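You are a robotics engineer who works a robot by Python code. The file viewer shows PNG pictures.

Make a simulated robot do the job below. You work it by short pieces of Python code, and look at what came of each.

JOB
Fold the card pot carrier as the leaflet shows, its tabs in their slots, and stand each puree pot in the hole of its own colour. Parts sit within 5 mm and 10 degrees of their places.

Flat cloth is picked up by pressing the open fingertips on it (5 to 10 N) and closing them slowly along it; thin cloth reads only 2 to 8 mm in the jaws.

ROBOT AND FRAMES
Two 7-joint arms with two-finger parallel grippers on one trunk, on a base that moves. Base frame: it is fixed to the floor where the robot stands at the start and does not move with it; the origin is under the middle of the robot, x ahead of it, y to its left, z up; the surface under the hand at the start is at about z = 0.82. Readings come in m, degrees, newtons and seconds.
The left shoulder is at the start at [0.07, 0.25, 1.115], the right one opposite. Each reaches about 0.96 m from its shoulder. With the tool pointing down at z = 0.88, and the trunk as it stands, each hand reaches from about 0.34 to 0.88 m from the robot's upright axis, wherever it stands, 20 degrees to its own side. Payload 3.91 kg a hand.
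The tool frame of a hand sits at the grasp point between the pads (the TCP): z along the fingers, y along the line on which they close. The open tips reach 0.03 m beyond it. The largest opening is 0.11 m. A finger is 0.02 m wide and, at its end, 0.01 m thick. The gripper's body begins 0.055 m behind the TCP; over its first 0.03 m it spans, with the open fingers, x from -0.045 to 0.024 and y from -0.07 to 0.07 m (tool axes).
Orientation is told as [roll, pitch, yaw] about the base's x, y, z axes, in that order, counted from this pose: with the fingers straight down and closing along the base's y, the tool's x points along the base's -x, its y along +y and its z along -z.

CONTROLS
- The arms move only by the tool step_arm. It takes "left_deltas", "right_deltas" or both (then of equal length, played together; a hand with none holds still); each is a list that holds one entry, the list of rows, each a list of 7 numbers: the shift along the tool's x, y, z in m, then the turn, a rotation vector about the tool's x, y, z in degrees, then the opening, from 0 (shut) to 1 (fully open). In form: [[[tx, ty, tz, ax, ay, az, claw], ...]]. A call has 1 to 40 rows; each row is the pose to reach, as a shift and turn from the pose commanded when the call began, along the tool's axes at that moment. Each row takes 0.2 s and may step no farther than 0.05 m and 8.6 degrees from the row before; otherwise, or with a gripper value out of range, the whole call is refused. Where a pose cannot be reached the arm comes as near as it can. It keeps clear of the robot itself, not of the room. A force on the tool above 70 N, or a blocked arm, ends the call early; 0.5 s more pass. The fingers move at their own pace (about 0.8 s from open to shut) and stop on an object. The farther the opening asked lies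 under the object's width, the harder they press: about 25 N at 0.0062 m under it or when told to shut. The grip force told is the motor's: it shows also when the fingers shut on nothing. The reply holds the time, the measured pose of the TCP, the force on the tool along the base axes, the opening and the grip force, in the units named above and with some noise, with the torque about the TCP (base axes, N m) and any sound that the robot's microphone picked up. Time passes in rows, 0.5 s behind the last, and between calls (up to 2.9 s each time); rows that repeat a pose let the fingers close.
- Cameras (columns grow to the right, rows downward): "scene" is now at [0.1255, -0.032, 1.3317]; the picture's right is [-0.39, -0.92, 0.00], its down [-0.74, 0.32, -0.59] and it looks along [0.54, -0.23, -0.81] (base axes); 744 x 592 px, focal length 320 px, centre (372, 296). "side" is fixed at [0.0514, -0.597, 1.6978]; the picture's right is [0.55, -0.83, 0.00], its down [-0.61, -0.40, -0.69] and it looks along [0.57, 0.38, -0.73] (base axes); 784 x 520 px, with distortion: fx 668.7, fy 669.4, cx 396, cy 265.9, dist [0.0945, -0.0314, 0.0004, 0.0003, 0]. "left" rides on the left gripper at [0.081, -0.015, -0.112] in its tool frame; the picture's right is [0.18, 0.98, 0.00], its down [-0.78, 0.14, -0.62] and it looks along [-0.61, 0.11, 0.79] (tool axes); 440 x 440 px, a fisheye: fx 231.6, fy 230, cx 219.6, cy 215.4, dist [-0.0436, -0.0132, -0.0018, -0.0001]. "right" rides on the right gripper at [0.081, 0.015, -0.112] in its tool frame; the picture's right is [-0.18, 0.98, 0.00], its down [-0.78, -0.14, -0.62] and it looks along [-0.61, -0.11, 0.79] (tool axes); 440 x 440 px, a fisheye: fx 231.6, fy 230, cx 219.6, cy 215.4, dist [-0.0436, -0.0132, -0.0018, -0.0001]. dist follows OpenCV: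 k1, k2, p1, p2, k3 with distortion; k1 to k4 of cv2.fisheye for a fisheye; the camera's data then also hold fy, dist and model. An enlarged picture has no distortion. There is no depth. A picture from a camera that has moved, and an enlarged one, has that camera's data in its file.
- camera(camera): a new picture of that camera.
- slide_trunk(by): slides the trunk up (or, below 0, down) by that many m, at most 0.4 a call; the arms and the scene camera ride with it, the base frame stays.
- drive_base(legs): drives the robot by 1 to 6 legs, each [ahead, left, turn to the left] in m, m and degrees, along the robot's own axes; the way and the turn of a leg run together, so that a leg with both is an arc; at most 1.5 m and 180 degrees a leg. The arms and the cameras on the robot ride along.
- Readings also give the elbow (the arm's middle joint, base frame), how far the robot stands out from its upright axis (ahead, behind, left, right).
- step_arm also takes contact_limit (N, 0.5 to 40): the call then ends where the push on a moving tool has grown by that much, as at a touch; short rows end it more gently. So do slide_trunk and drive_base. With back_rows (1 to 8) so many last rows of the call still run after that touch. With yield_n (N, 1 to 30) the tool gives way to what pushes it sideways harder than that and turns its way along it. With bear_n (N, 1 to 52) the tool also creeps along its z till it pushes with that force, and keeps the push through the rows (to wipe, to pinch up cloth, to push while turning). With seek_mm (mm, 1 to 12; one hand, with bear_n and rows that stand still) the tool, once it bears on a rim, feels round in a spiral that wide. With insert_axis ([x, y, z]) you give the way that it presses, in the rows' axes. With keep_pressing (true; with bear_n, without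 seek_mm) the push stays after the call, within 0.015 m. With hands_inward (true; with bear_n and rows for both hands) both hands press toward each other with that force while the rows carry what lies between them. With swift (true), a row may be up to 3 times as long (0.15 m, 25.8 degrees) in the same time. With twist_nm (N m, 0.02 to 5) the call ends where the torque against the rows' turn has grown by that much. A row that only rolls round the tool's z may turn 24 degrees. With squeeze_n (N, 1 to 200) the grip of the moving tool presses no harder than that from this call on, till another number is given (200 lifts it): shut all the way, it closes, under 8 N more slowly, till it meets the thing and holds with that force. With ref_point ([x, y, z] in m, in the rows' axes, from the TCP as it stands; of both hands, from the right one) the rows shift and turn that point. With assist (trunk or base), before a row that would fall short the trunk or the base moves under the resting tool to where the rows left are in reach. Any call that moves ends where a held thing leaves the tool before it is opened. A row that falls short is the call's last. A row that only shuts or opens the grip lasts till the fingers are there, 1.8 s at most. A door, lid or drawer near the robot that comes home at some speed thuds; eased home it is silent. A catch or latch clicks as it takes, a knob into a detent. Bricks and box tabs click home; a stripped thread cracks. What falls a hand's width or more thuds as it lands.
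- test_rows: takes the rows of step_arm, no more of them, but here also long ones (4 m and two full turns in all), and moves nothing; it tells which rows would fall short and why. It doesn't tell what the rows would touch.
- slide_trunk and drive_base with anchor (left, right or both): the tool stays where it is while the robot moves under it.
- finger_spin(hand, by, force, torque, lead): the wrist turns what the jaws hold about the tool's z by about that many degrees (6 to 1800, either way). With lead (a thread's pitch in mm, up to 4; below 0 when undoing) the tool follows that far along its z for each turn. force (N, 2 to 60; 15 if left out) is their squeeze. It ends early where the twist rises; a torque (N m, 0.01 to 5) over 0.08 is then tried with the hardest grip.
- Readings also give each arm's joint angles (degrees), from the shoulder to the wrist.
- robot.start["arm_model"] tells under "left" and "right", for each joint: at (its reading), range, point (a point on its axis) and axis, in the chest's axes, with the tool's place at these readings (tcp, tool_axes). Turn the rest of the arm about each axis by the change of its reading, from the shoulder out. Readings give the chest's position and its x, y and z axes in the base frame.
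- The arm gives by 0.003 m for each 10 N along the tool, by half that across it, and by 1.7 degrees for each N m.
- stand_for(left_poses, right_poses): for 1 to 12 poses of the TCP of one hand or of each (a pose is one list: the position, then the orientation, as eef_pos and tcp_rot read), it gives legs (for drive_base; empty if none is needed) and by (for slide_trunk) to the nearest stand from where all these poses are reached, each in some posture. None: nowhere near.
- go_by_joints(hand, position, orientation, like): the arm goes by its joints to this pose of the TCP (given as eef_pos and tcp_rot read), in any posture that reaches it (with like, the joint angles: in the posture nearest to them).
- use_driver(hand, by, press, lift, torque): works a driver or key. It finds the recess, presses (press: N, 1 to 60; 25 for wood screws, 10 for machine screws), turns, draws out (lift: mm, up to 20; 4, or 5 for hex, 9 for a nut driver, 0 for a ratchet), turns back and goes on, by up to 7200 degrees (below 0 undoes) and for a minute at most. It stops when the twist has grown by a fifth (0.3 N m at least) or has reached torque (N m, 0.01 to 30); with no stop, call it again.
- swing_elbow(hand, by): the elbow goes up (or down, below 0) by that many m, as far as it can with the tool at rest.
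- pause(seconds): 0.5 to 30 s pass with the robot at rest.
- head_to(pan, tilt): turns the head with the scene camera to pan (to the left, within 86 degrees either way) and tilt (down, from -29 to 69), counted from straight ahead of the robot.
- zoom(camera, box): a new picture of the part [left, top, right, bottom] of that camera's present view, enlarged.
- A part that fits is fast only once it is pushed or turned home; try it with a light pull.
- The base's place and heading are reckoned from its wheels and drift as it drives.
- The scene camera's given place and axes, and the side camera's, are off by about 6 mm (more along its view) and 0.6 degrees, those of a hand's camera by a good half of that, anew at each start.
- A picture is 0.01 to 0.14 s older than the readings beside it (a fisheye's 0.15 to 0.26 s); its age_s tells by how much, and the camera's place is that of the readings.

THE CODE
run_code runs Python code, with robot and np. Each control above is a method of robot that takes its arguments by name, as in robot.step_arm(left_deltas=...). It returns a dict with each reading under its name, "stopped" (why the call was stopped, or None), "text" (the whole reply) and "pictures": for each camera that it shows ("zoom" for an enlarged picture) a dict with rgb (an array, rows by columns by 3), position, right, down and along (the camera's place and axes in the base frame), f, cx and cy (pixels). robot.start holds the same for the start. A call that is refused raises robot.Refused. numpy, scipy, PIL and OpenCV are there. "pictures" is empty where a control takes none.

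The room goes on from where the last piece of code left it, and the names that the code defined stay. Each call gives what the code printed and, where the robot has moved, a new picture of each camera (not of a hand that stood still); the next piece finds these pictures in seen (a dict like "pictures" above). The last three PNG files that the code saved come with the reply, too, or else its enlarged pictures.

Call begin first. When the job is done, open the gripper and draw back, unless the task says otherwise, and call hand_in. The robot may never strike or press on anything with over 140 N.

Request:
begin()

```text
The code runs in /workdir/runs/start0.
t: 0.0
left_eef_pos: [0.5745, 0.0644, 1.1599]
left_tcp_rot: [0.0, 0.1, 0.0]
left_contact_force: [0.5, -0.4, 0.3]
left_torque: [0.0, -0.02, -0.03]
left_width: 0.1099
left_grip_force: 0.1
left_joint angles: [100.5, 20.6, -68.5, 87.6, 99.6, -115.2, 71.1]
left_elbow: [0.4422, 0.3721, 1.1923]
right_eef_pos: [0.4316, -0.3845, 1.1179]
right_tcp_rot: [0.1, 0.0, 0.0]
right_contact_force: [-0.1, -0.6, 0.6]
right_torque: [0.0, -0.01, -0.01]
right_width: 0.1098
right_grip_force: 0.1
right_joint angles: [100.3, 73.0, -68.8, 118.6, -71.3, 115.2, -129.6]
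right_elbow: [0.2028, -0.6241, 1.1455]
trunk travel left (down, up): [-0.55, 0.39]
robot x, y, heading: [0.0003, -0.0012, 0.1]
stands out: [0.625, 0.29, 0.453, 0.707]
chest position: [0.0034, -0.0014, 1.115]
chest axes: [[1.0, 0.0, -0.0036], [0.0, 1.0, 0.0013], [0.0036, -0.0013, 1.0]]
head pan, tilt: [-23.2, 53.7]
at 0 s; pictures: scene, right, left, side
```

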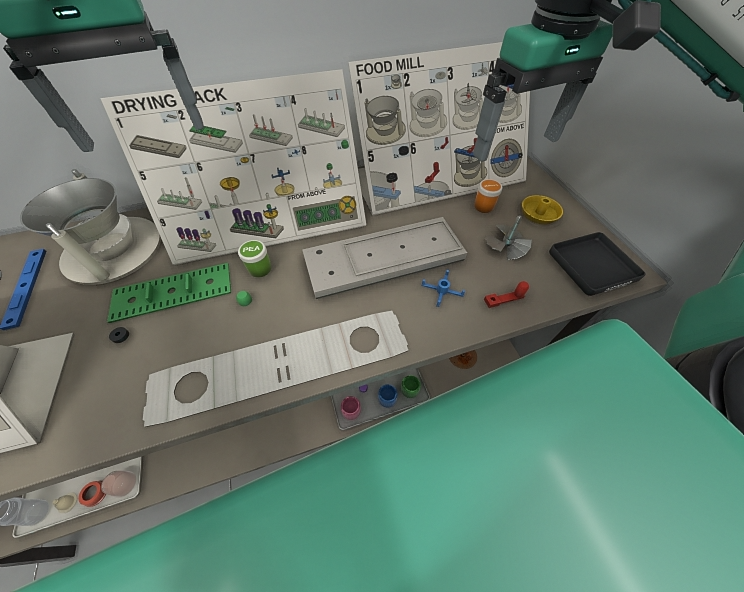

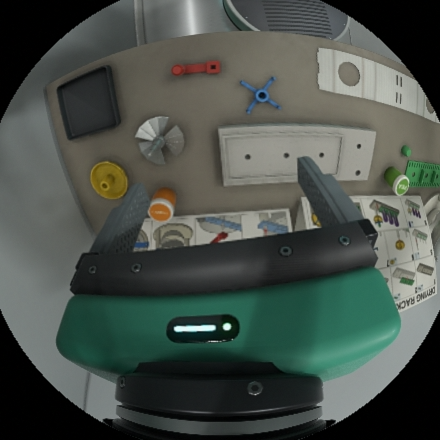

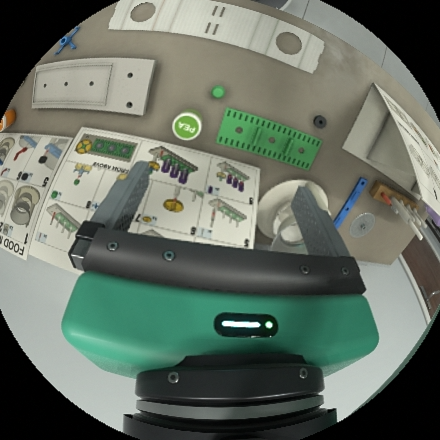

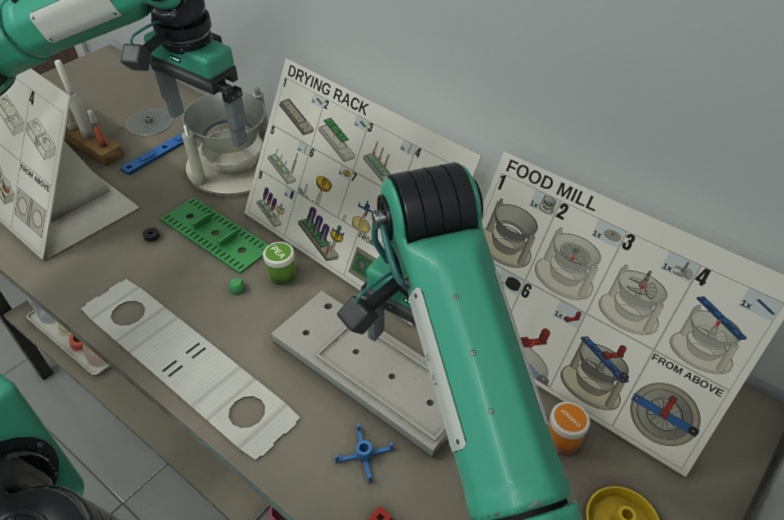

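```python
r=robot.head_to(pan=35,tilt=45)
print(r['text'])
print(robot.start['arm_model'])
```

```text
t: 1.7
left_eef_pos: [0.5743, 0.0649, 1.1601]
left_tcp_rot: [0.0, 0.1, 0.0]
left_contact_force: [0.3, -0.5, 0.6]
left_torque: [-0.01, 0.0, 0.0]
left_width: 0.1099
left_grip_force: 0.0
left_joint angles: [100.6, 20.6, -68.5, 87.6, 99.7, -115.3, 71.1]
left_elbow: [0.4434, 0.3716, 1.195]
right_eef_pos: [0.4317, -0.3849, 1.1176]
right_tcp_rot: [0.2, 0.0, 0.0]
right_contact_force: [0.1, 0.1, 0.8]
right_torque: [-0.05, 0.01, 0.0]
right_width: 0.1098
right_grip_force: 0.0
right_joint angles: [100.2, 73.0, -68.8, 118.5, -71.2, 115.2, -129.7]
right_elbow: [0.2022, -0.6259, 1.1494]
trunk travel left (down, up): [-0.55, 0.39]
robot x, y, heading: [0.0003, -0.0012, 0.1]
stands out: [0.625, 0.29, 0.453, 0.707]
chest position: [0.0034, -0.0014, 1.115]
chest axes: [[1.0, 0.0, -0.0036], [0.0, 1.0, 0.0012], [0.0036, -0.0012, 1.0]]
head pan, tilt: [34.9, 44.9]
{'left': {'at': [100.54, 20.61, -68.5, 87.62, 99.64, -115.23, 71.11], 'range': [[-66.0, 170.0], [-23.0, 147.0], [-147.0, 147.0], [2.0, 144.0], [-164.0, 164.0], [-115.0, 115.0], [-172.0, 172.0]], 'point': [[0.066, 0.1758, 0.0004], [0.066, 0.2514, 0.0003], [0.1763, 0.2937, 0.0211], [0.4389, 0.3749, 0.0783], [0.4915, 0.2814, 0.1322], [0.5648, 0.0663, 0.2402], [0.5652, 0.0662, 0.1852]], 'axis': [[0.0, -1.0, 0.0013], [-0.1864, 0.0012, 0.9825], [-0.9196, -0.3522, -0.174], [0.3002, -0.3442, -0.8896], [-0.2913, 0.855, -0.4291], [-0.9457, -0.3249, -0.0052], [-0.0059, 0.0013, 1.0]], 'slides': [False, False, False, False, False, False, False], 'tcp': [0.566, 0.066, 0.0502], 'tool_axes': [[-1.0, -0.0012, -0.0059], [-0.0012, 1.0, -0.0013], [0.0059, -0.0013, -1.0]]}, 'right': {'at': [100.31, 72.95, -68.79, 118.59, -71.25, 115.23, -129.59], 'range':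 [[-66.0, 170.0], [-23.0, 147.0], [-147.0, 147.0], [2.0, 144.0], [-164.0, 164.0], [-115.0, 115.0], [-172.0, 172.0]], 'point': [[0.066, -0.173, 0.0008], [0.066, -0.2486, 0.0009], [0.1005, -0.3633, 0.0075], [0.1974, -0.6255, 0.0331], [0.2782, -0.557, 0.0898], [0.4225, -0.3814, 0.1977], [0.4228, -0.3815, 0.1427]], 'axis': [[0.0, -1.0, 0.0013], [0.1825, -0.0012, -0.9832], [0.2882, -0.956, 0.0547], [-0.5103, -0.105, 0.8536], [0.5735, 0.698, 0.4287], [-0.7708, 0.637, -0.0059], [0.0063, -0.0017, -1.0]], 'slides': [False, False, False, False, False, False, False], 'tcp': [0.4237, -0.3817, 0.0077], 'tool_axes': [[-1.0, -0.0003, -0.0063], [-0.0003, 1.0, -0.0017], [0.0063, -0.0017, -1.0]]}}
at 2 s; pictures: scene, side
```

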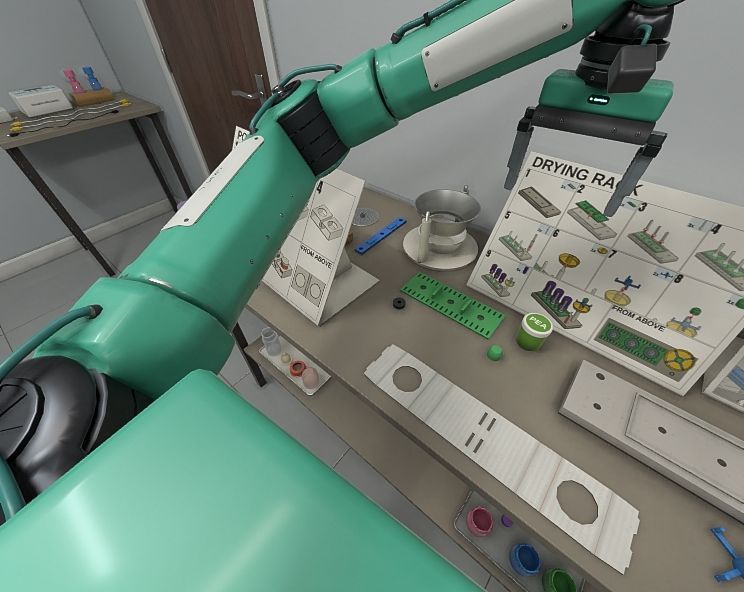

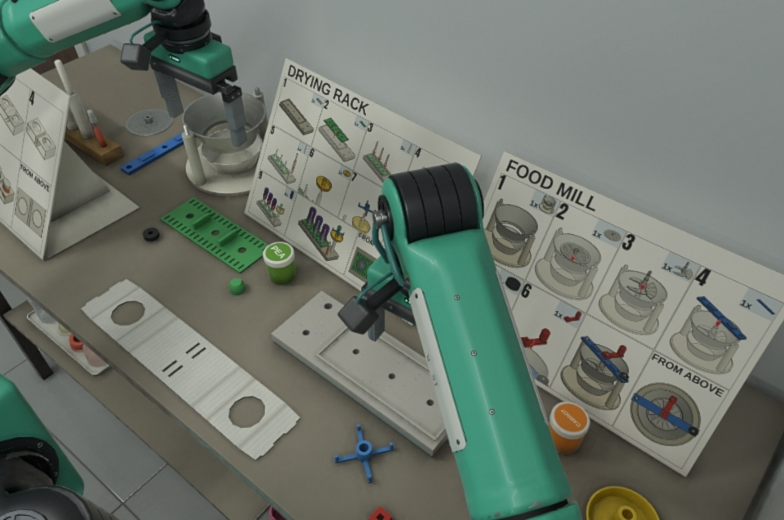

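```python
import cv2
from scipy.spatial.transform import Rotation as Rot
from PIL import Image
R0=np.diag([-1.,1,-1])
def rpy2R(rpy): return Rot.from_euler('xyz',rpy,degrees=True).as_matrix()@R0
def R2rpy(R): return Rot.from_matrix(R@R0.T).as_euler('xyz',degrees=True)
print(robot.start.keys())
for k,v in robot.start['pictures'].items(): print(k,{a:b for a,b in v.items() if a!='rgb'})
r=robot.swing_elbow(hand='left',by=0.15)
print(r['text'])
```

```text
dict_keys(['stopped', 'text', 't', 'left_eef_pos', 'left_tcp_rot', 'left_contact_force', 'left_torque', 'left_width', 'left_grip_force', 'left_joint angles', 'left_elbow', 'right_eef_pos', 'right_tcp_rot', 'right_contact_force', 'right_torque', 'right_width', 'right_grip_force', 'right_joint angles', 'right_elbow', 'trunk travel left (down, up)', 'robot x, y, heading', 'stands out', 'chest position', 'chest axes', 'head pan, tilt', 'pictures', 'arm_model'])
scene {'position': array([ 0.1255, -0.032 ,  1.3317]), 'right': array([-3.941e-01, -9.191e-01,  3.000e-04]), 'down': array([-0.7431,  0.3184, -0.5886]), 'along': array([ 0.5409, -0.2322, -0.8084]), 'f': 320.3, 'cx': 372.0, 'cy': 296.0, 'age_s': 0.109}
right {'position': array([ 0.3518, -0.3698,  1.2305]), 'right': array([1.780e-01, 9.841e-01, 6.000e-04]), 'down': array([ 0.7764, -0.1409,  0.6143]), 'along': array([ 0.6046, -0.1088, -0.7891]), 'f': 231.6, 'cx': 219.6, 'cy': 215.4, 'fy': 230.0, 'dist': array([-0.0436, -0.0132, -0.0018, -0.0001]), 'model': 'fisheye', 'age_s': 0.218}
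left {'position': array([0.4929, 0.0484, 1.2723]), 'right': array([-0.1796,  0.9838,  0.0013]), 'down': array([0.7762, 0.1409, 0.6146]), 'along': array([ 0.6044,  0.1115, -0.7888]), 'f': 231.6, 'cx': 219.6, 'cy': 215.4, 'fy': 230.0, 'dist': array([-0.0436, -0.0132, -0.0018, -0.0001]), 'model': 'fisheye', 'age_s': 0.228}
side {'position': array([ 0.0514, -0.597 ,  1.6978]), 'right': array([ 0.5535, -0.8329,  0.    ]), 'down': array([-0.6058, -0.4026, -0.6863]), 'along': array([ 0.5716,  0.3798, -0.7273]), 'f': 668.7, 'cx': 396.0, 'cy': 265.9, 'fy': 669.4, 'dist': array([ 0.0945, -0.0314,  0.0004,  0.0003,  0.    ]), 'model': 'radial', 'age_s': 0.121}
t: 3.3
left_eef_pos: [0.5746, 0.0643, 1.1602]
left_tcp_rot: [0.0, 0.1, 0.0]
left_contact_force: [0.7, 0.2, -0.6]
left_torque: [0.0, 0.02, -0.03]
left_width: 0.1099
left_grip_force: 0.1
left_joint angles: [128.2, 21.3, -108.2, 87.5, 125.2, -89.6, 60.3]
left_elbow: [0.3717, 0.3779, 1.3424]
right_eef_pos: [0.4321, -0.3847, 1.1176]
right_tcp_rot: [0.2, 0.0, 0.0]
right_contact_force: [0.4, -0.1, 0.7]
right_torque: [-0.01, -0.01, 0.0]
right_width: 0.1098
right_grip_force: 0.1
right_joint angles: [100.3, 72.9, -68.8, 118.4, -71.2, 115.3, -129.7]
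right_elbow: [0.2015, -0.6275, 1.1475]
trunk travel left (down, up): [-0.55, 0.39]
robot x, y, heading: [0.0003, -0.0012, 0.1]
stands out: [0.628, 0.29, 0.456, 0.706]
chest position: [0.0034, -0.0013, 1.1145]
chest axes: [[1.0, 0.0, -0.0036], [0.0, 1.0, 0.0012], [0.0036, -0.0012, 1.0]]
head pan, tilt: [34.9, 44.9]
at 3 s; pictures: scene, side
```

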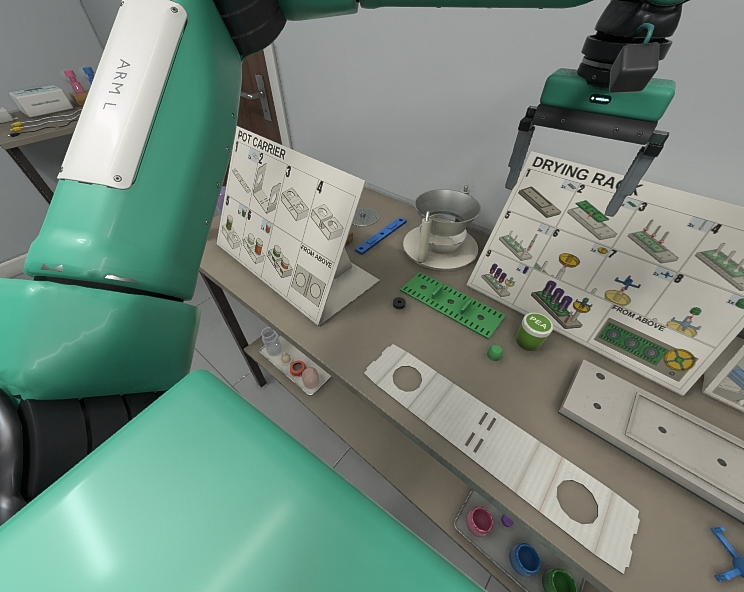

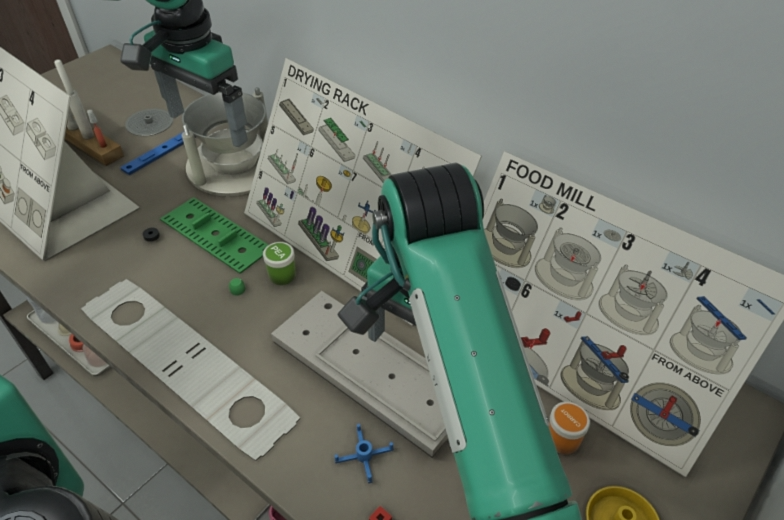

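```python
z1=robot.zoom(camera='scene',box=[200,115,410,335])
z2=robot.zoom(camera='side',box=[60,260,320,480])
z3=robot.zoom(camera='scene',box=[350,320,660,590])
print(z1['pictures']['zoom']['rgb'].shape)
```

```text
(592, 744, 3)
at 3 s; pictures: 006_zoom.png, 007_zoom.png, 008_zoom.png
```

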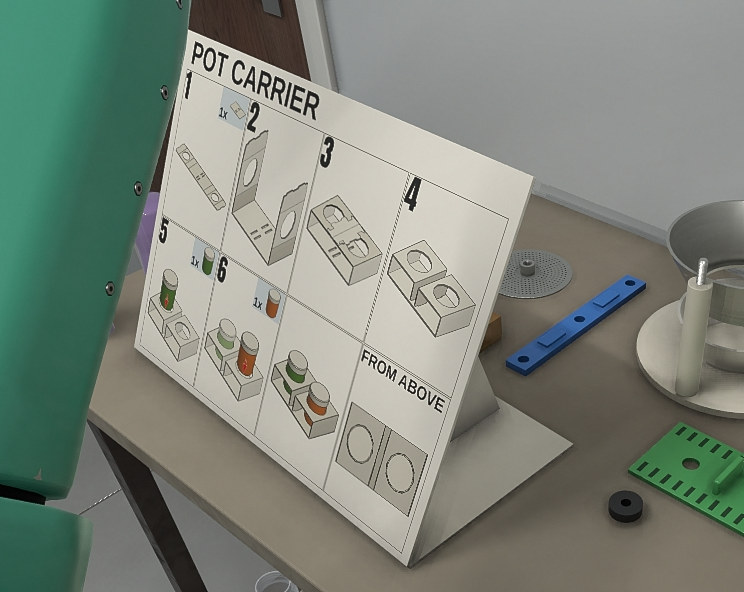

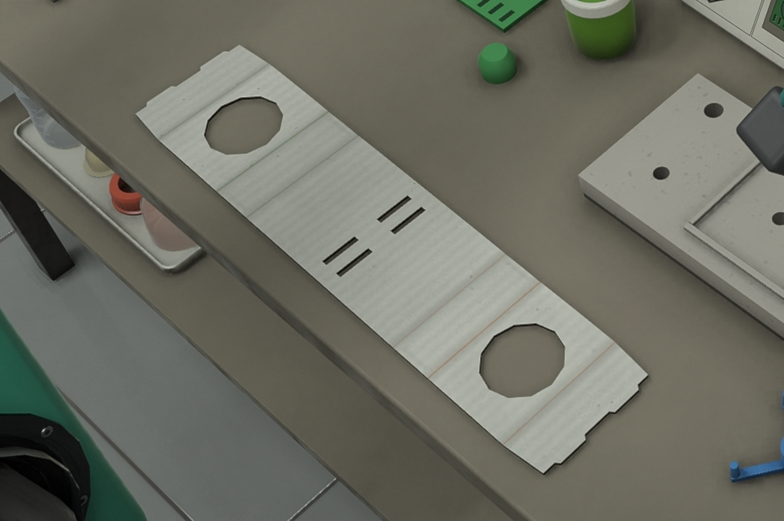

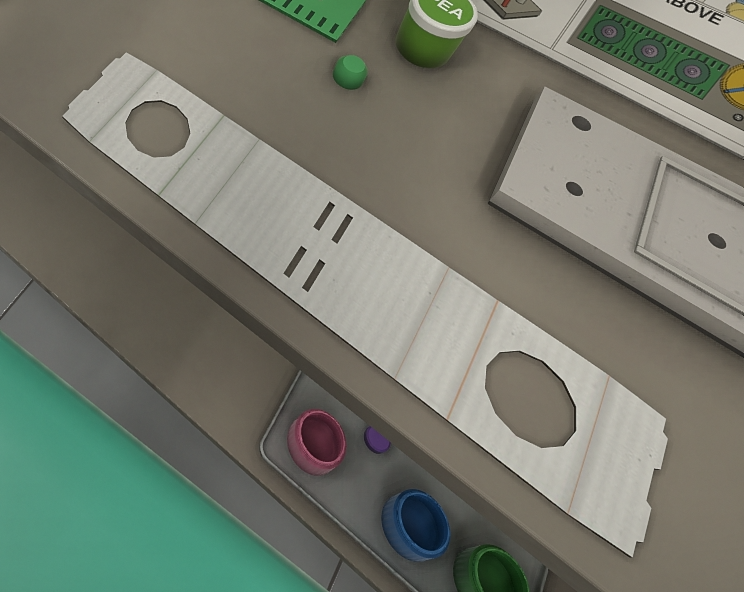

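```python
z1=robot.zoom(camera='scene',box=[225,145,315,235])
z2=robot.zoom(camera='scene',box=[270,165,360,255])
z3=robot.zoom(camera='scene',box=[215,200,335,320])
```

```text
at 3 s; pictures: 009_zoom.png, 010_zoom.png, 011_zoom.png
```

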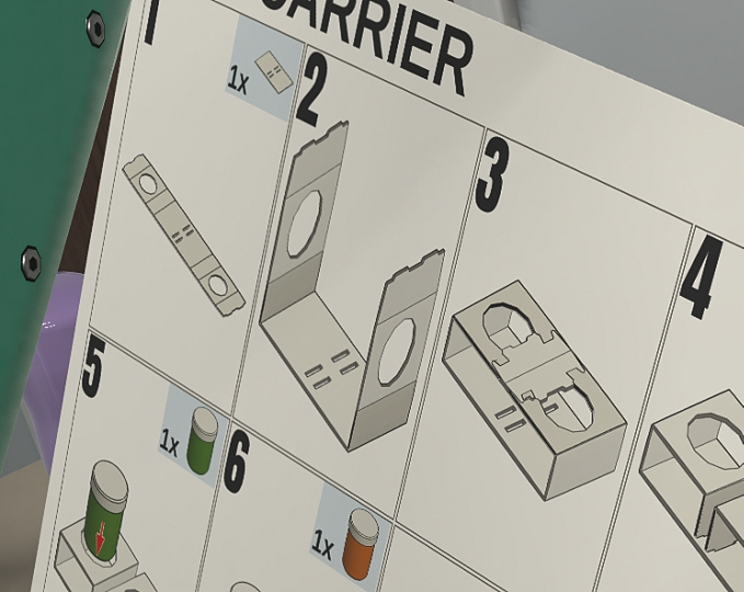

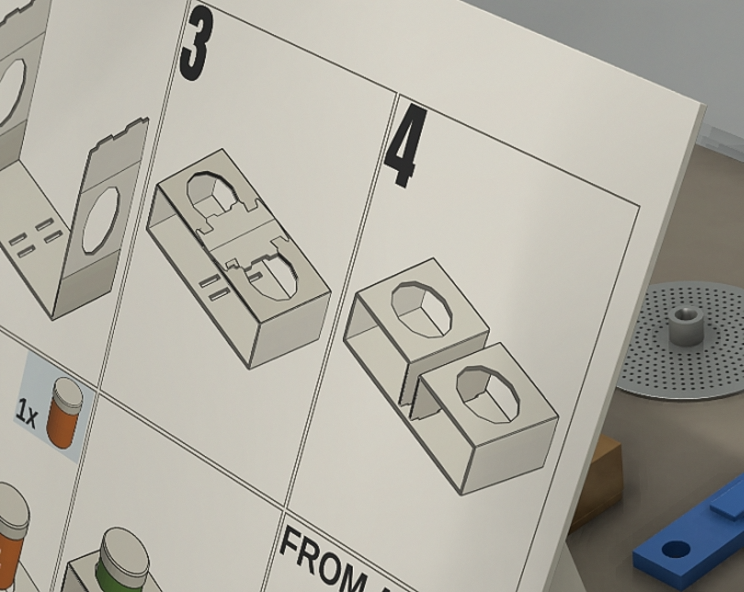

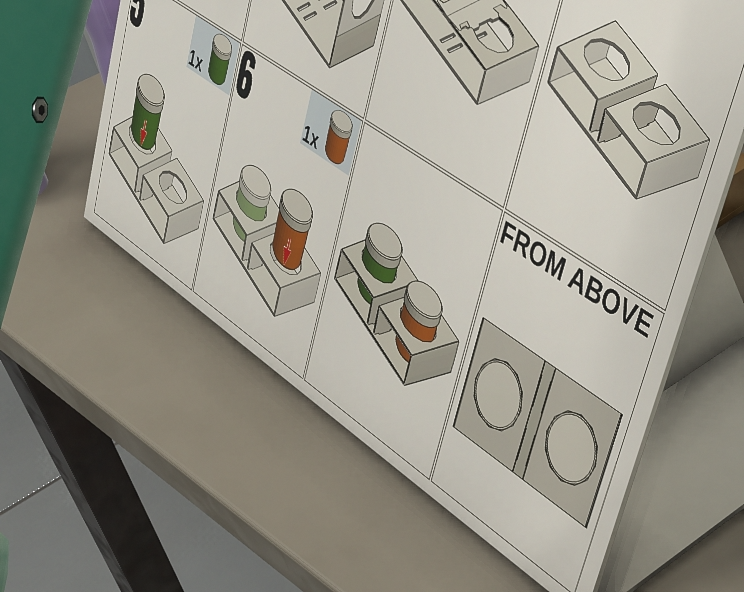

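```python
r=robot.head_to(pan=0,tilt=60)
def ray(p,u,v):
    if p.get('model')=='fisheye':
        K=np.array([[p['f'],0,p['cx']],[0,p['fy'],p['cy']],[0,0,1]])
        xy=cv2.fisheye.undistortPoints(np.array([[[u,v]]],float),K,np.array(p['dist'],float))[0,0]
    elif p.get('model')=='radial':
        K=np.array([[p['f'],0,p['cx']],[0,p['fy'],p['cy']],[0,0,1]])
        xy=cv2.undistortPoints(np.array([[[u,v]]],float),K,np.array(p['dist'],float))[0,0]
    else:
        xy=[(u-p['cx'])/p['f'],(v-p['cy'])/p.get('fy',p['f'])]
    d=np.array(p['right'])*xy[0]+np.array(p['down'])*xy[1]+np.array(p['along'])
    return np.array(p['position']),d/np.linalg.norm(d)
def hit(p,u,v,z=0.82):
    o,d=ray(p,u,v); return o+d*(z-o[2])/d[2]
def proj(p,X):
    X=np.atleast_2d(np.array(X,float))-np.array(p['position'])
    c=np.stack([X@np.array(p['right']),X@np.array(p['down']),X@np.array(p['along'])],1)
    K=np.array([[p['f'],0,p['cx']],[0,p.get('fy',p['f']),p['cy']],[0,0,1]])
    if p.get('model')=='fisheye':
        return cv2.fisheye.projectPoints(c[None],np.zeros(3),np.zeros(3),K,np.array(p['dist'],float))[0][0]
    if p.get('model')=='radial':
        return cv2.projectPoints(c,np.zeros(3),np.zeros(3),K,np.array(p['dist'],float))[0][:,0]
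    return (c/c[:,2:])@K.T[:,:2]
def tri(obs):
    A=np.zeros((3,3));b=np.zeros(3)
    for p,u,v in obs:
        o,d=ray(p,u,v);M=np.eye(3)-np.outer(d,d);A+=M;b+=M@o
    X=np.linalg.solve(A,b)
    return X,[round(float(np.linalg.norm(np.cross(X-ray(p,u,v)[0],ray(p,u,v)[1]))),4) for p,u,v in obs]
def ortho(p,x0,x1,y0,y1,z,res=0.0005):
    xs=np.arange(x1,x0,-res);ys=np.arange(y1,y0,-res)
    X,Y=np.meshgrid(xs,ys,indexing='ij')
    P=np.stack([X.ravel(),Y.ravel(),np.full(X.size,z)],1)
    uv=proj(p,P).reshape(X.shape+(2,)).astype(np.float32)
    return cv2.remap(np.ascontiguousarray(p['rgb']),uv[...,0],uv[...,1],cv2.INTER_CUBIC)
def save(n,a): Image.fromarray(a).save(n)
def zoom(cam,box): return robot.zoom(camera=cam,box=[int(b) for b in box])['pictures']['zoom']
def cam(c): return robot.camera(camera=c)['pictures'][c]
np.set_printoptions(precision=4,suppress=True,linewidth=150)
```

```text
at 5 s; pictures: scene, side
```

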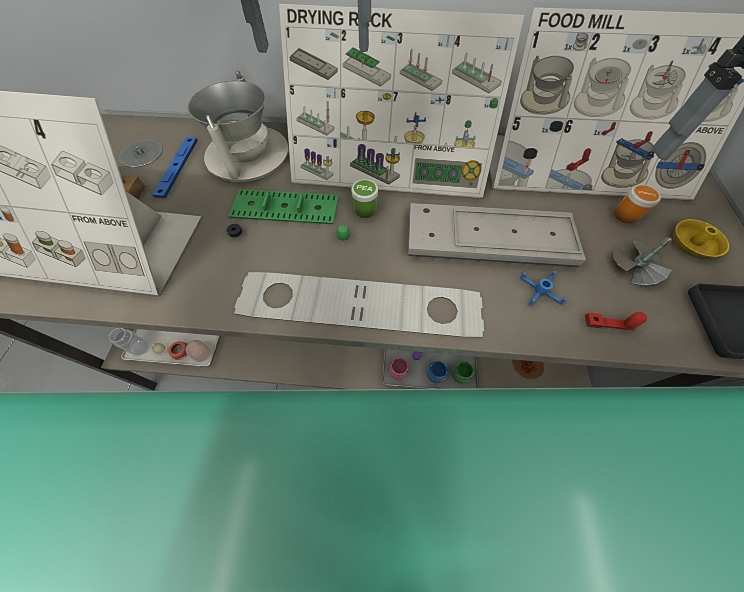

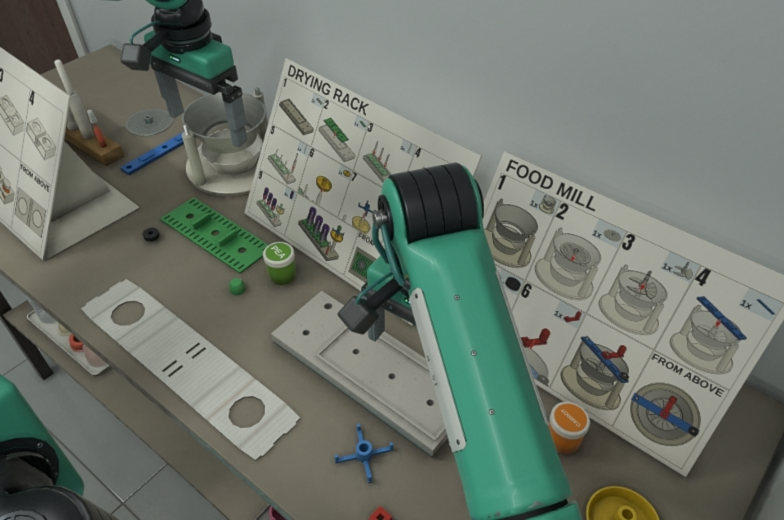

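```python
A=zoom('scene',[225,245,375,360]);B=zoom('scene',[345,255,495,370]);C=zoom('side',[70,270,310,470])
for p in (A,B,C): print({a:b for a,b in p.items() if a!='rgb'})
oa=ortho(A,0.32,0.50,-0.22,0.26,0.822,0.0004);ob=ortho(B,0.32,0.50,-0.22,0.26,0.822,0.0004);oc=ortho(C,0.32,0.50,-0.22,0.26,0.822,0.0004)
oa[:,600:]=ob[:,600:]
save('o.png',np.vstack([oa,oc]))
save('A.png',A['rgb']);save('B.png',B['rgb'])
```

```text
{'position': array([ 0.1242, -0.0018,  1.3234]), 'right': array([-0.001 , -1.    , -0.0012]), 'down': array([-0.8671,  0.0015, -0.4981]), 'along': array([ 0.4981,  0.0006, -0.8671]), 'f': 1588.7, 'cx': 729.1, 'cy': 263.8, 'age_s': 0.111}
{'position': array([ 0.1242, -0.0018,  1.3234]), 'right': array([-0.001 , -1.    , -0.0012]), 'down': array([-0.8671,  0.0015, -0.4981]), 'along': array([ 0.4981,  0.0006, -0.8671]), 'f': 1588.7, 'cx': 133.9, 'cy': 214.2, 'age_s': 0.111}
{'position': array([ 0.0514, -0.597 ,  1.6978]), 'right': array([ 0.5535, -0.8329,  0.    ]), 'down': array([-0.6058, -0.4026, -0.6863]), 'along': array([ 0.5716,  0.3798, -0.7273]), 'f': 1759.1, 'cx': 924.5, 'cy': -10.5, 'age_s': 0.124}
at 5 s; pictures: o.png, A.png, B.png
```

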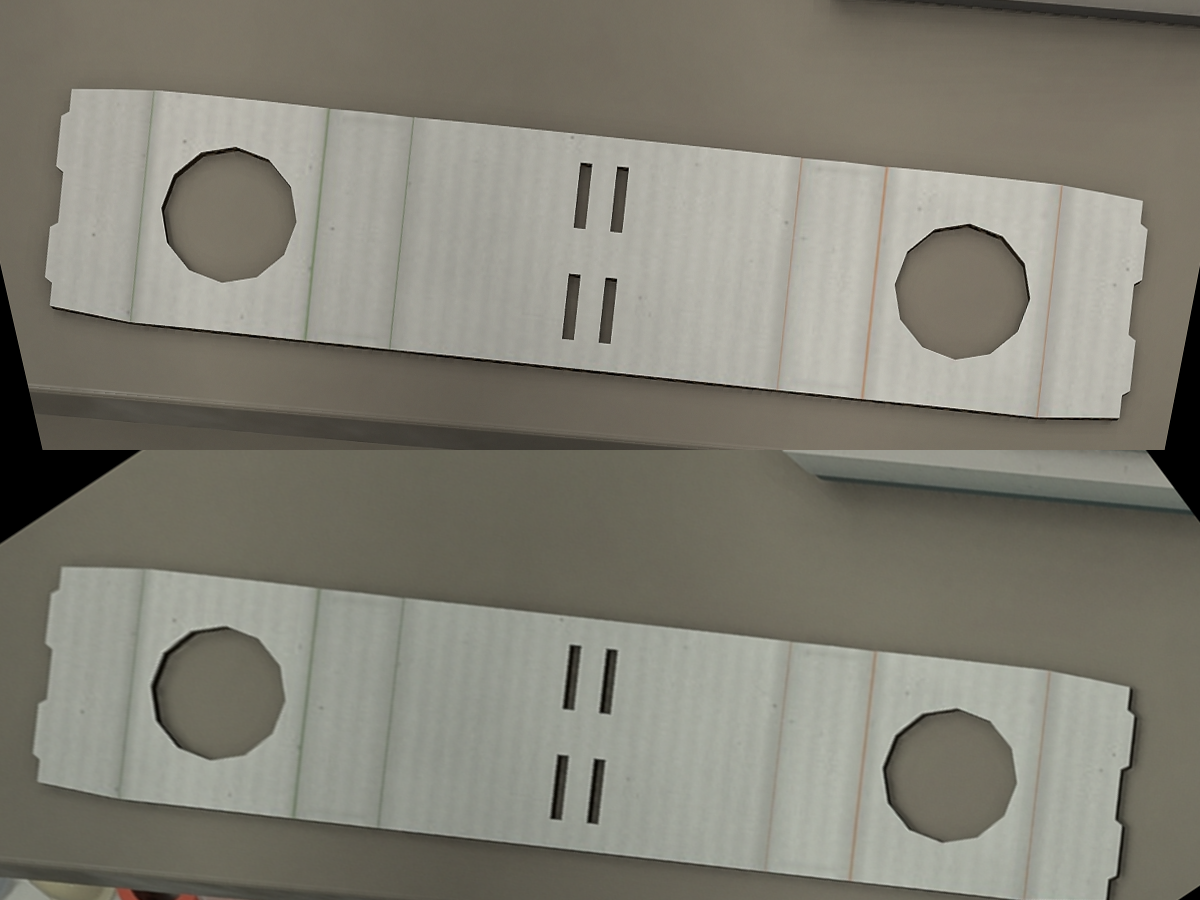

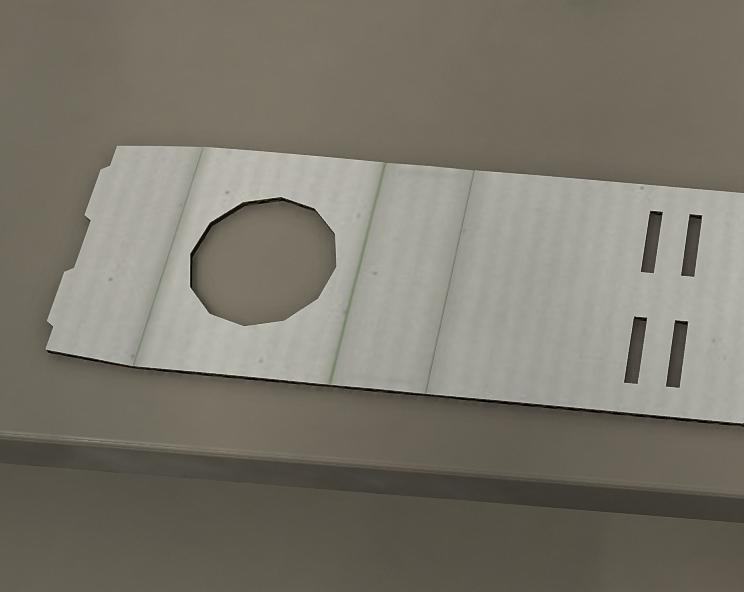

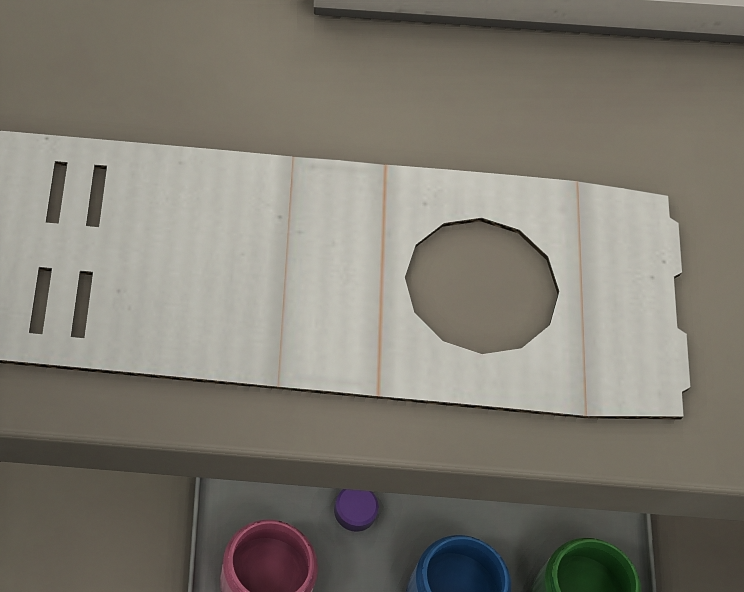

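```python
robot.head_to(pan=85,tilt=40);a=cam('scene')
robot.head_to(pan=-85,tilt=40);b=cam('scene')
r=robot.head_to(pan=-20,tilt=30)
save('l.png',np.hstack([a['rgb'],b['rgb']]))
c=cam('scene');save('c.png',c['rgb'])
pp=proj(c,[r['left_eef_pos'],r['right_eef_pos']]);print(pp)
zs=[zoom('scene',[u-62,v-62,u+62,v+38]) for u,v in pp]
save('f.png',np.hstack([z['rgb'] for z in zs]))
```

```text
[[191.3006 290.6942]
 [532.5031 309.9225]]
at 11 s; pictures: scene, side, l.png, c.png, f.png
```

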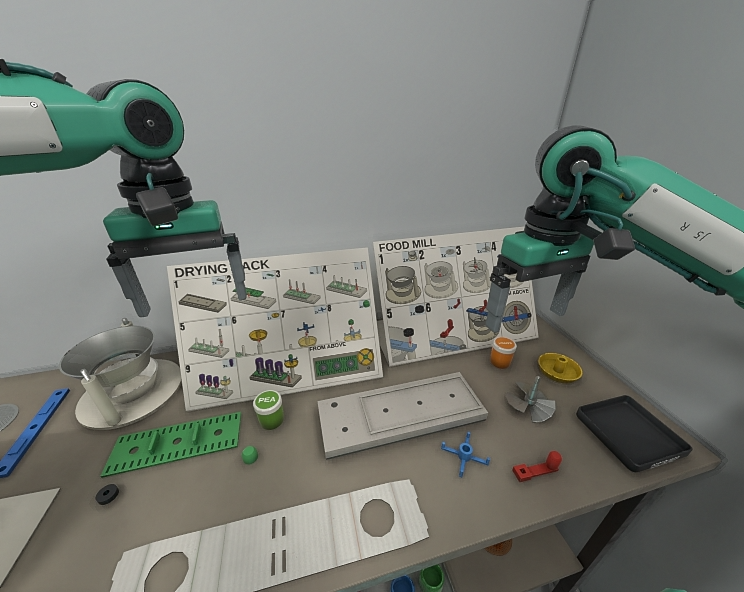

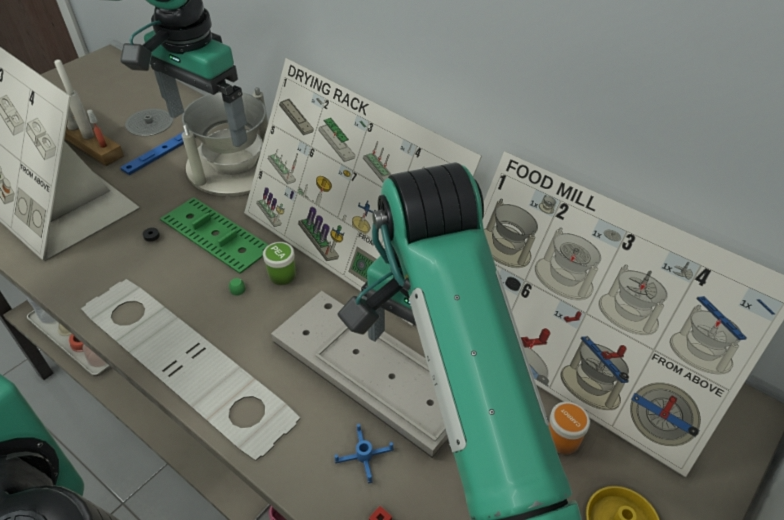

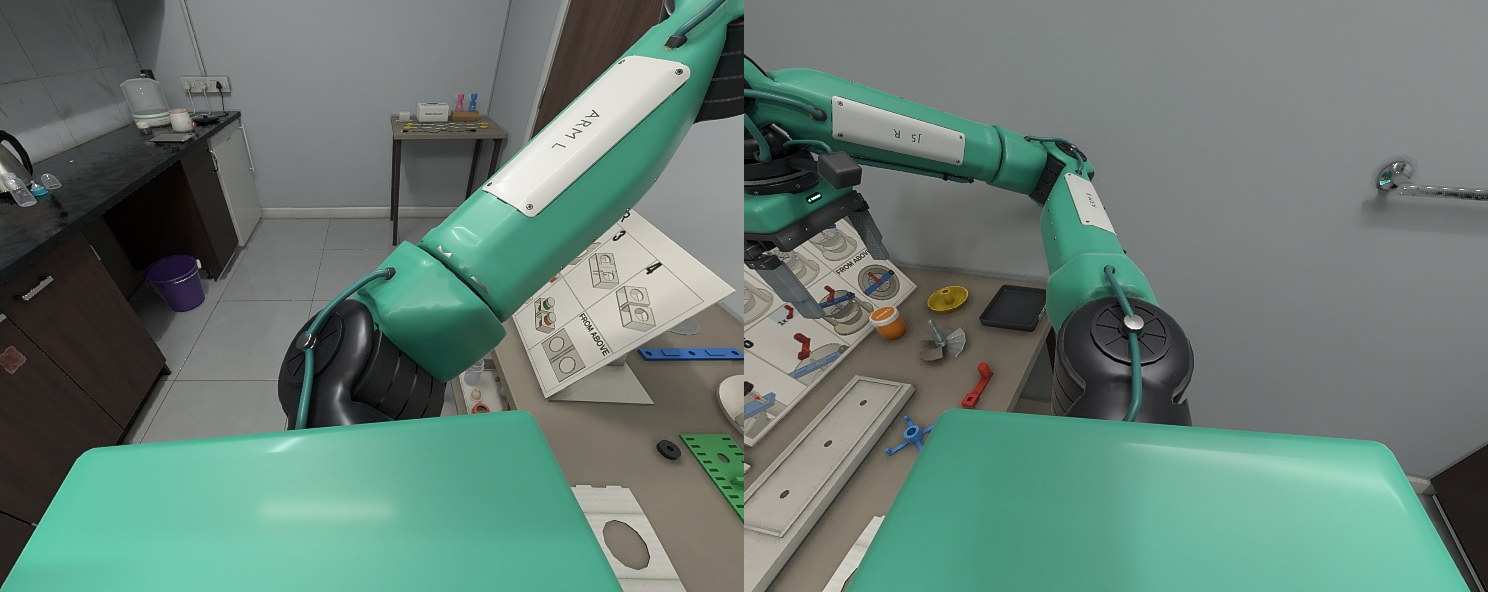

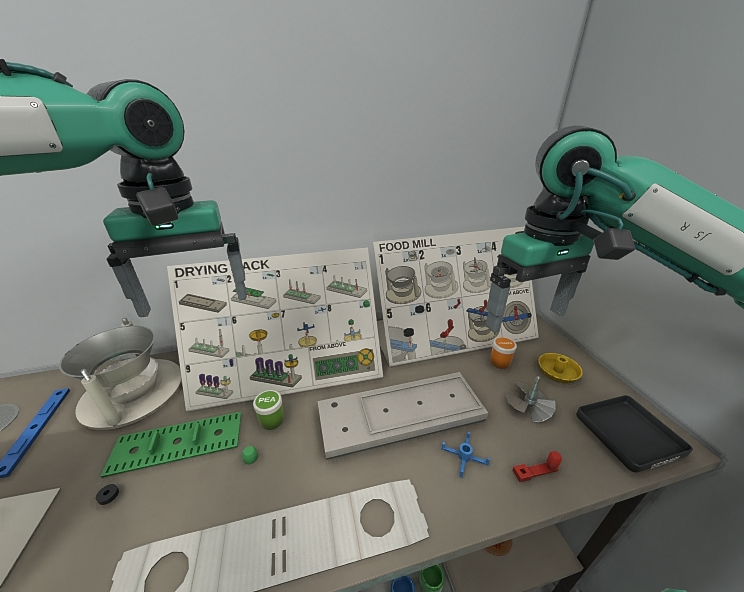

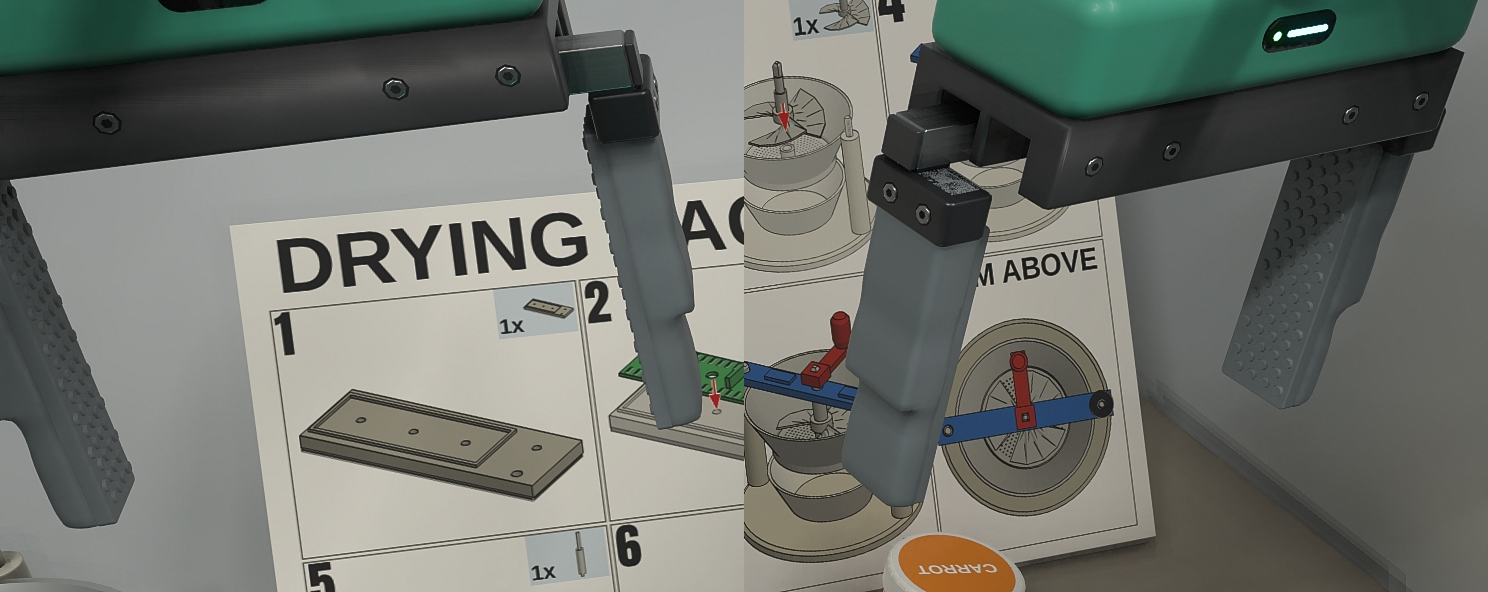

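```python
for uv in [(168,373),(122,444),(245,250),(262,218),(400,218)]: print('floor',hit(a,*uv,z=0.0))
for uv in [(0,275),(120,195),(238,115)]: print('counter',hit(a,*uv,z=0.9))
for uv in [(1432-744,495),(1405-744,492),(1487-744,545)]: print('right floor',hit(b,*uv,z=0.0))
print(r['stands out'])
print('table corner',hit(c,724,462), 'front',hit(c,430,565))
print('green',hit(c,268,402,0.885),'orange',hit(c,504,345,0.885))
print(robot.start['arm_model']['left']['tcp'])
```

```text
floor [-0.8956  1.1771  0.    ]
floor [-0.9446  0.8154  0.    ]
floor [-0.7584  2.3514  0.    ]
floor [-0.7217  2.9079  0.    ]
floor [0.5522 2.7882 0.    ]
counter [-0.7737  0.7829  0.9   ]
counter [-0.733   1.2593  0.9   ]
counter [-0.6313  2.607   0.9   ]
right floor [-1.092  -0.6375  0.    ]
right floor [-0.9962 -0.639   0.    ]
right floor [-1.1784 -0.4921  0.    ]
[0.628, 0.29, 0.456, 0.706]
table corner [ 0.2557 -0.7476  0.82  ] front [ 0.3022 -0.1773  0.82  ]
green [0.6134 0.0069 0.885 ] orange [ 0.6002 -0.5325  0.885 ]
[0.566, 0.066, 0.0502]
at 11 s; pictures: none, as the robot has not moved
```

```python
AM=robot.start['arm_model']
def fk(h,q):
    m=AM[h];T=np.eye(4);pts=[]
    for i in range(7):
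        ax=np.array(m['axis'][i]);ax=ax/np.linalg.norm(ax);p=np.array(m['point'][i])
        pts.append(T[:3,:3]@p+T[:3,3])
        Ri=Rot.from_rotvec(ax*np.radians(q[i]-m['at'][i])).as_matrix()
        Ti=np.eye(4);Ti[:3,:3]=Ri;Ti[:3,3]=p-Ri@p;T=T@Ti
    Rt=Rot.from_matrix(np.array(m['tool_axes']).T).as_matrix()
    return T[:3,:3]@np.array(m['tcp'])+T[:3,3],T[:3,:3]@Rt,np.array(pts)
from scipy.optimize import least_squares
def ik(h,p,R,q0,w=0.002):
    lo,hi=np.array(AM[h]['range']).T
    def f(q):
        a,B,_=fk(h,q)
        return np.r_[(a-p)*100,Rot.from_matrix(B@R.T).as_rotvec()*20,(q-q0)*w]
    s=least_squares(f,np.clip(q0,lo+1,hi-1),bounds=(lo,hi))
    return s.x,np.linalg.norm(s.fun[:6])
print(fk('left',r['left_joint angles'])[0]+r['chest position'],r['left_eef_pos'])
# level tool: z=+x ; roll phi about +x from camera-up
RL=np.array([[0,0,1],[0,-1,0],[1,0,0]],float).T
print(np.linalg.det(RL))
def Rx(a): return Rot.from_euler('x',a,degrees=True).as_matrix()
rng=np.random.default_rng(0)
for h,sg in (('right',-1),('left',1)):
    lo,hi=np.array(AM[h]['range']).T
    print(h)
    for k in range(12):
        q,e=ik(h,np.array([0.60,sg*0.10,-0.22]),Rx(-sg*135)@RL,rng.uniform(lo,hi)*0.8)
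        if e<0.05: print(q.round(0),fk(h,q)[2][3].round(2))
```

```text
[0.5693 0.0646 1.1652] [0.5745, 0.0646, 1.16]
1.0
right
[  89.   26. -127.  117.  164.   96. -102.] [ 0.43 -0.41 -0.02]
[ 11.  11. -34. 117. -44. -49.   5.] [ 0.16 -0.31 -0.38]
[  7.   5. -29. 117. -42. -44.  -3.] [ 0.13 -0.28 -0.39]
[ -2. -20. -11. 117. -23. -27. -45.] [ 0.07 -0.11 -0.37]
[ -3. -23.  -9. 117. -19. -26. -52.] [ 0.07 -0.09 -0.37]
[ 30.  29. -59. 117. -41. -68.  28.] [ 0.26 -0.43 -0.3 ]
[ 51.  35. -83. 117. -35. -80.  45.] [ 0.33 -0.46 -0.21]
left
[ -3. -23.  -9. 117. 160.  26. 129.] [ 0.07  0.09 -0.37]
[  13.   14.  -37.  117.  136.   52. -172.] [ 0.17  0.33 -0.38]
[ -3. -23.  -9. 117. 161.  26. 129.] [ 0.07  0.09 -0.37]
[ -3. -23.  -9. 117. -19. -26. -51.] [ 0.07  0.09 -0.37]
[  86.   28. -123.  117.  -18.  -96.   74.] [ 0.43  0.42 -0.04]
[ -3. -23.  -9. 117. -19. -26. -51.] [ 0.07  0.09 -0.37]
[ -3. -23.  -9. 117. -19. -26. -51.] [ 0.07  0.09 -0.37]
[ 18.  20. -44. 117. -44. -58.  16.] [ 0.2   0.37 -0.36]
[  13.   14.  -37.  117.  136.   52. -172.] [ 0.17  0.33 -0.38]
at 11 s; pictures: none, as the robot has not moved
```

```python
r=robot.drive_base(legs=[[-0.10,0.095,0],[-0.20,0,0],[0,0,-6]])
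print(r['text'])
r=robot.head_to(pan=0,tilt=42)
```

```text
t: 14.9
left_eef_pos: [0.2777, 0.0973, 1.1621]
left_tcp_rot: [0.2, 0.1, -5.7]
left_contact_force: [-0.5, -0.6, 0.6]
left_torque: [0.0, -0.02, -0.02]
left_width: 0.1099
left_grip_force: 0.2
left_joint angles: [128.1, 21.3, -108.1, 87.5, 125.1, -89.7, 60.4]
left_elbow: [0.1088, 0.4312, 1.3467]
right_eef_pos: [0.0901, -0.3343, 1.1193]
right_tcp_rot: [0.1, 0.2, -5.8]
right_contact_force: [-0.4, -1.0, 0.5]
right_torque: [-0.05, 0.0, 0.0]
right_width: 0.1098
right_grip_force: 0.0
right_joint angles: [100.3, 73.0, -68.7, 118.5, -71.2, 115.3, -129.6]
right_elbow: [-0.1632, -0.5531, 1.1472]
trunk travel left (down, up): [-0.55, 0.39]
robot x, y, heading: [-0.302, 0.0952, -5.7]
stands out: [0.627, 0.29, 0.455, 0.707]
chest position: [-0.2957, 0.0911, 1.1153]
chest axes: [[0.9949, -0.1005, -0.0031], [0.1005, 0.9949, 0.0018], [0.0029, -0.0021, 1.0]]
head pan, tilt: [-19.9, 30.0]
at 16 s; pictures: scene, right, left, side
```

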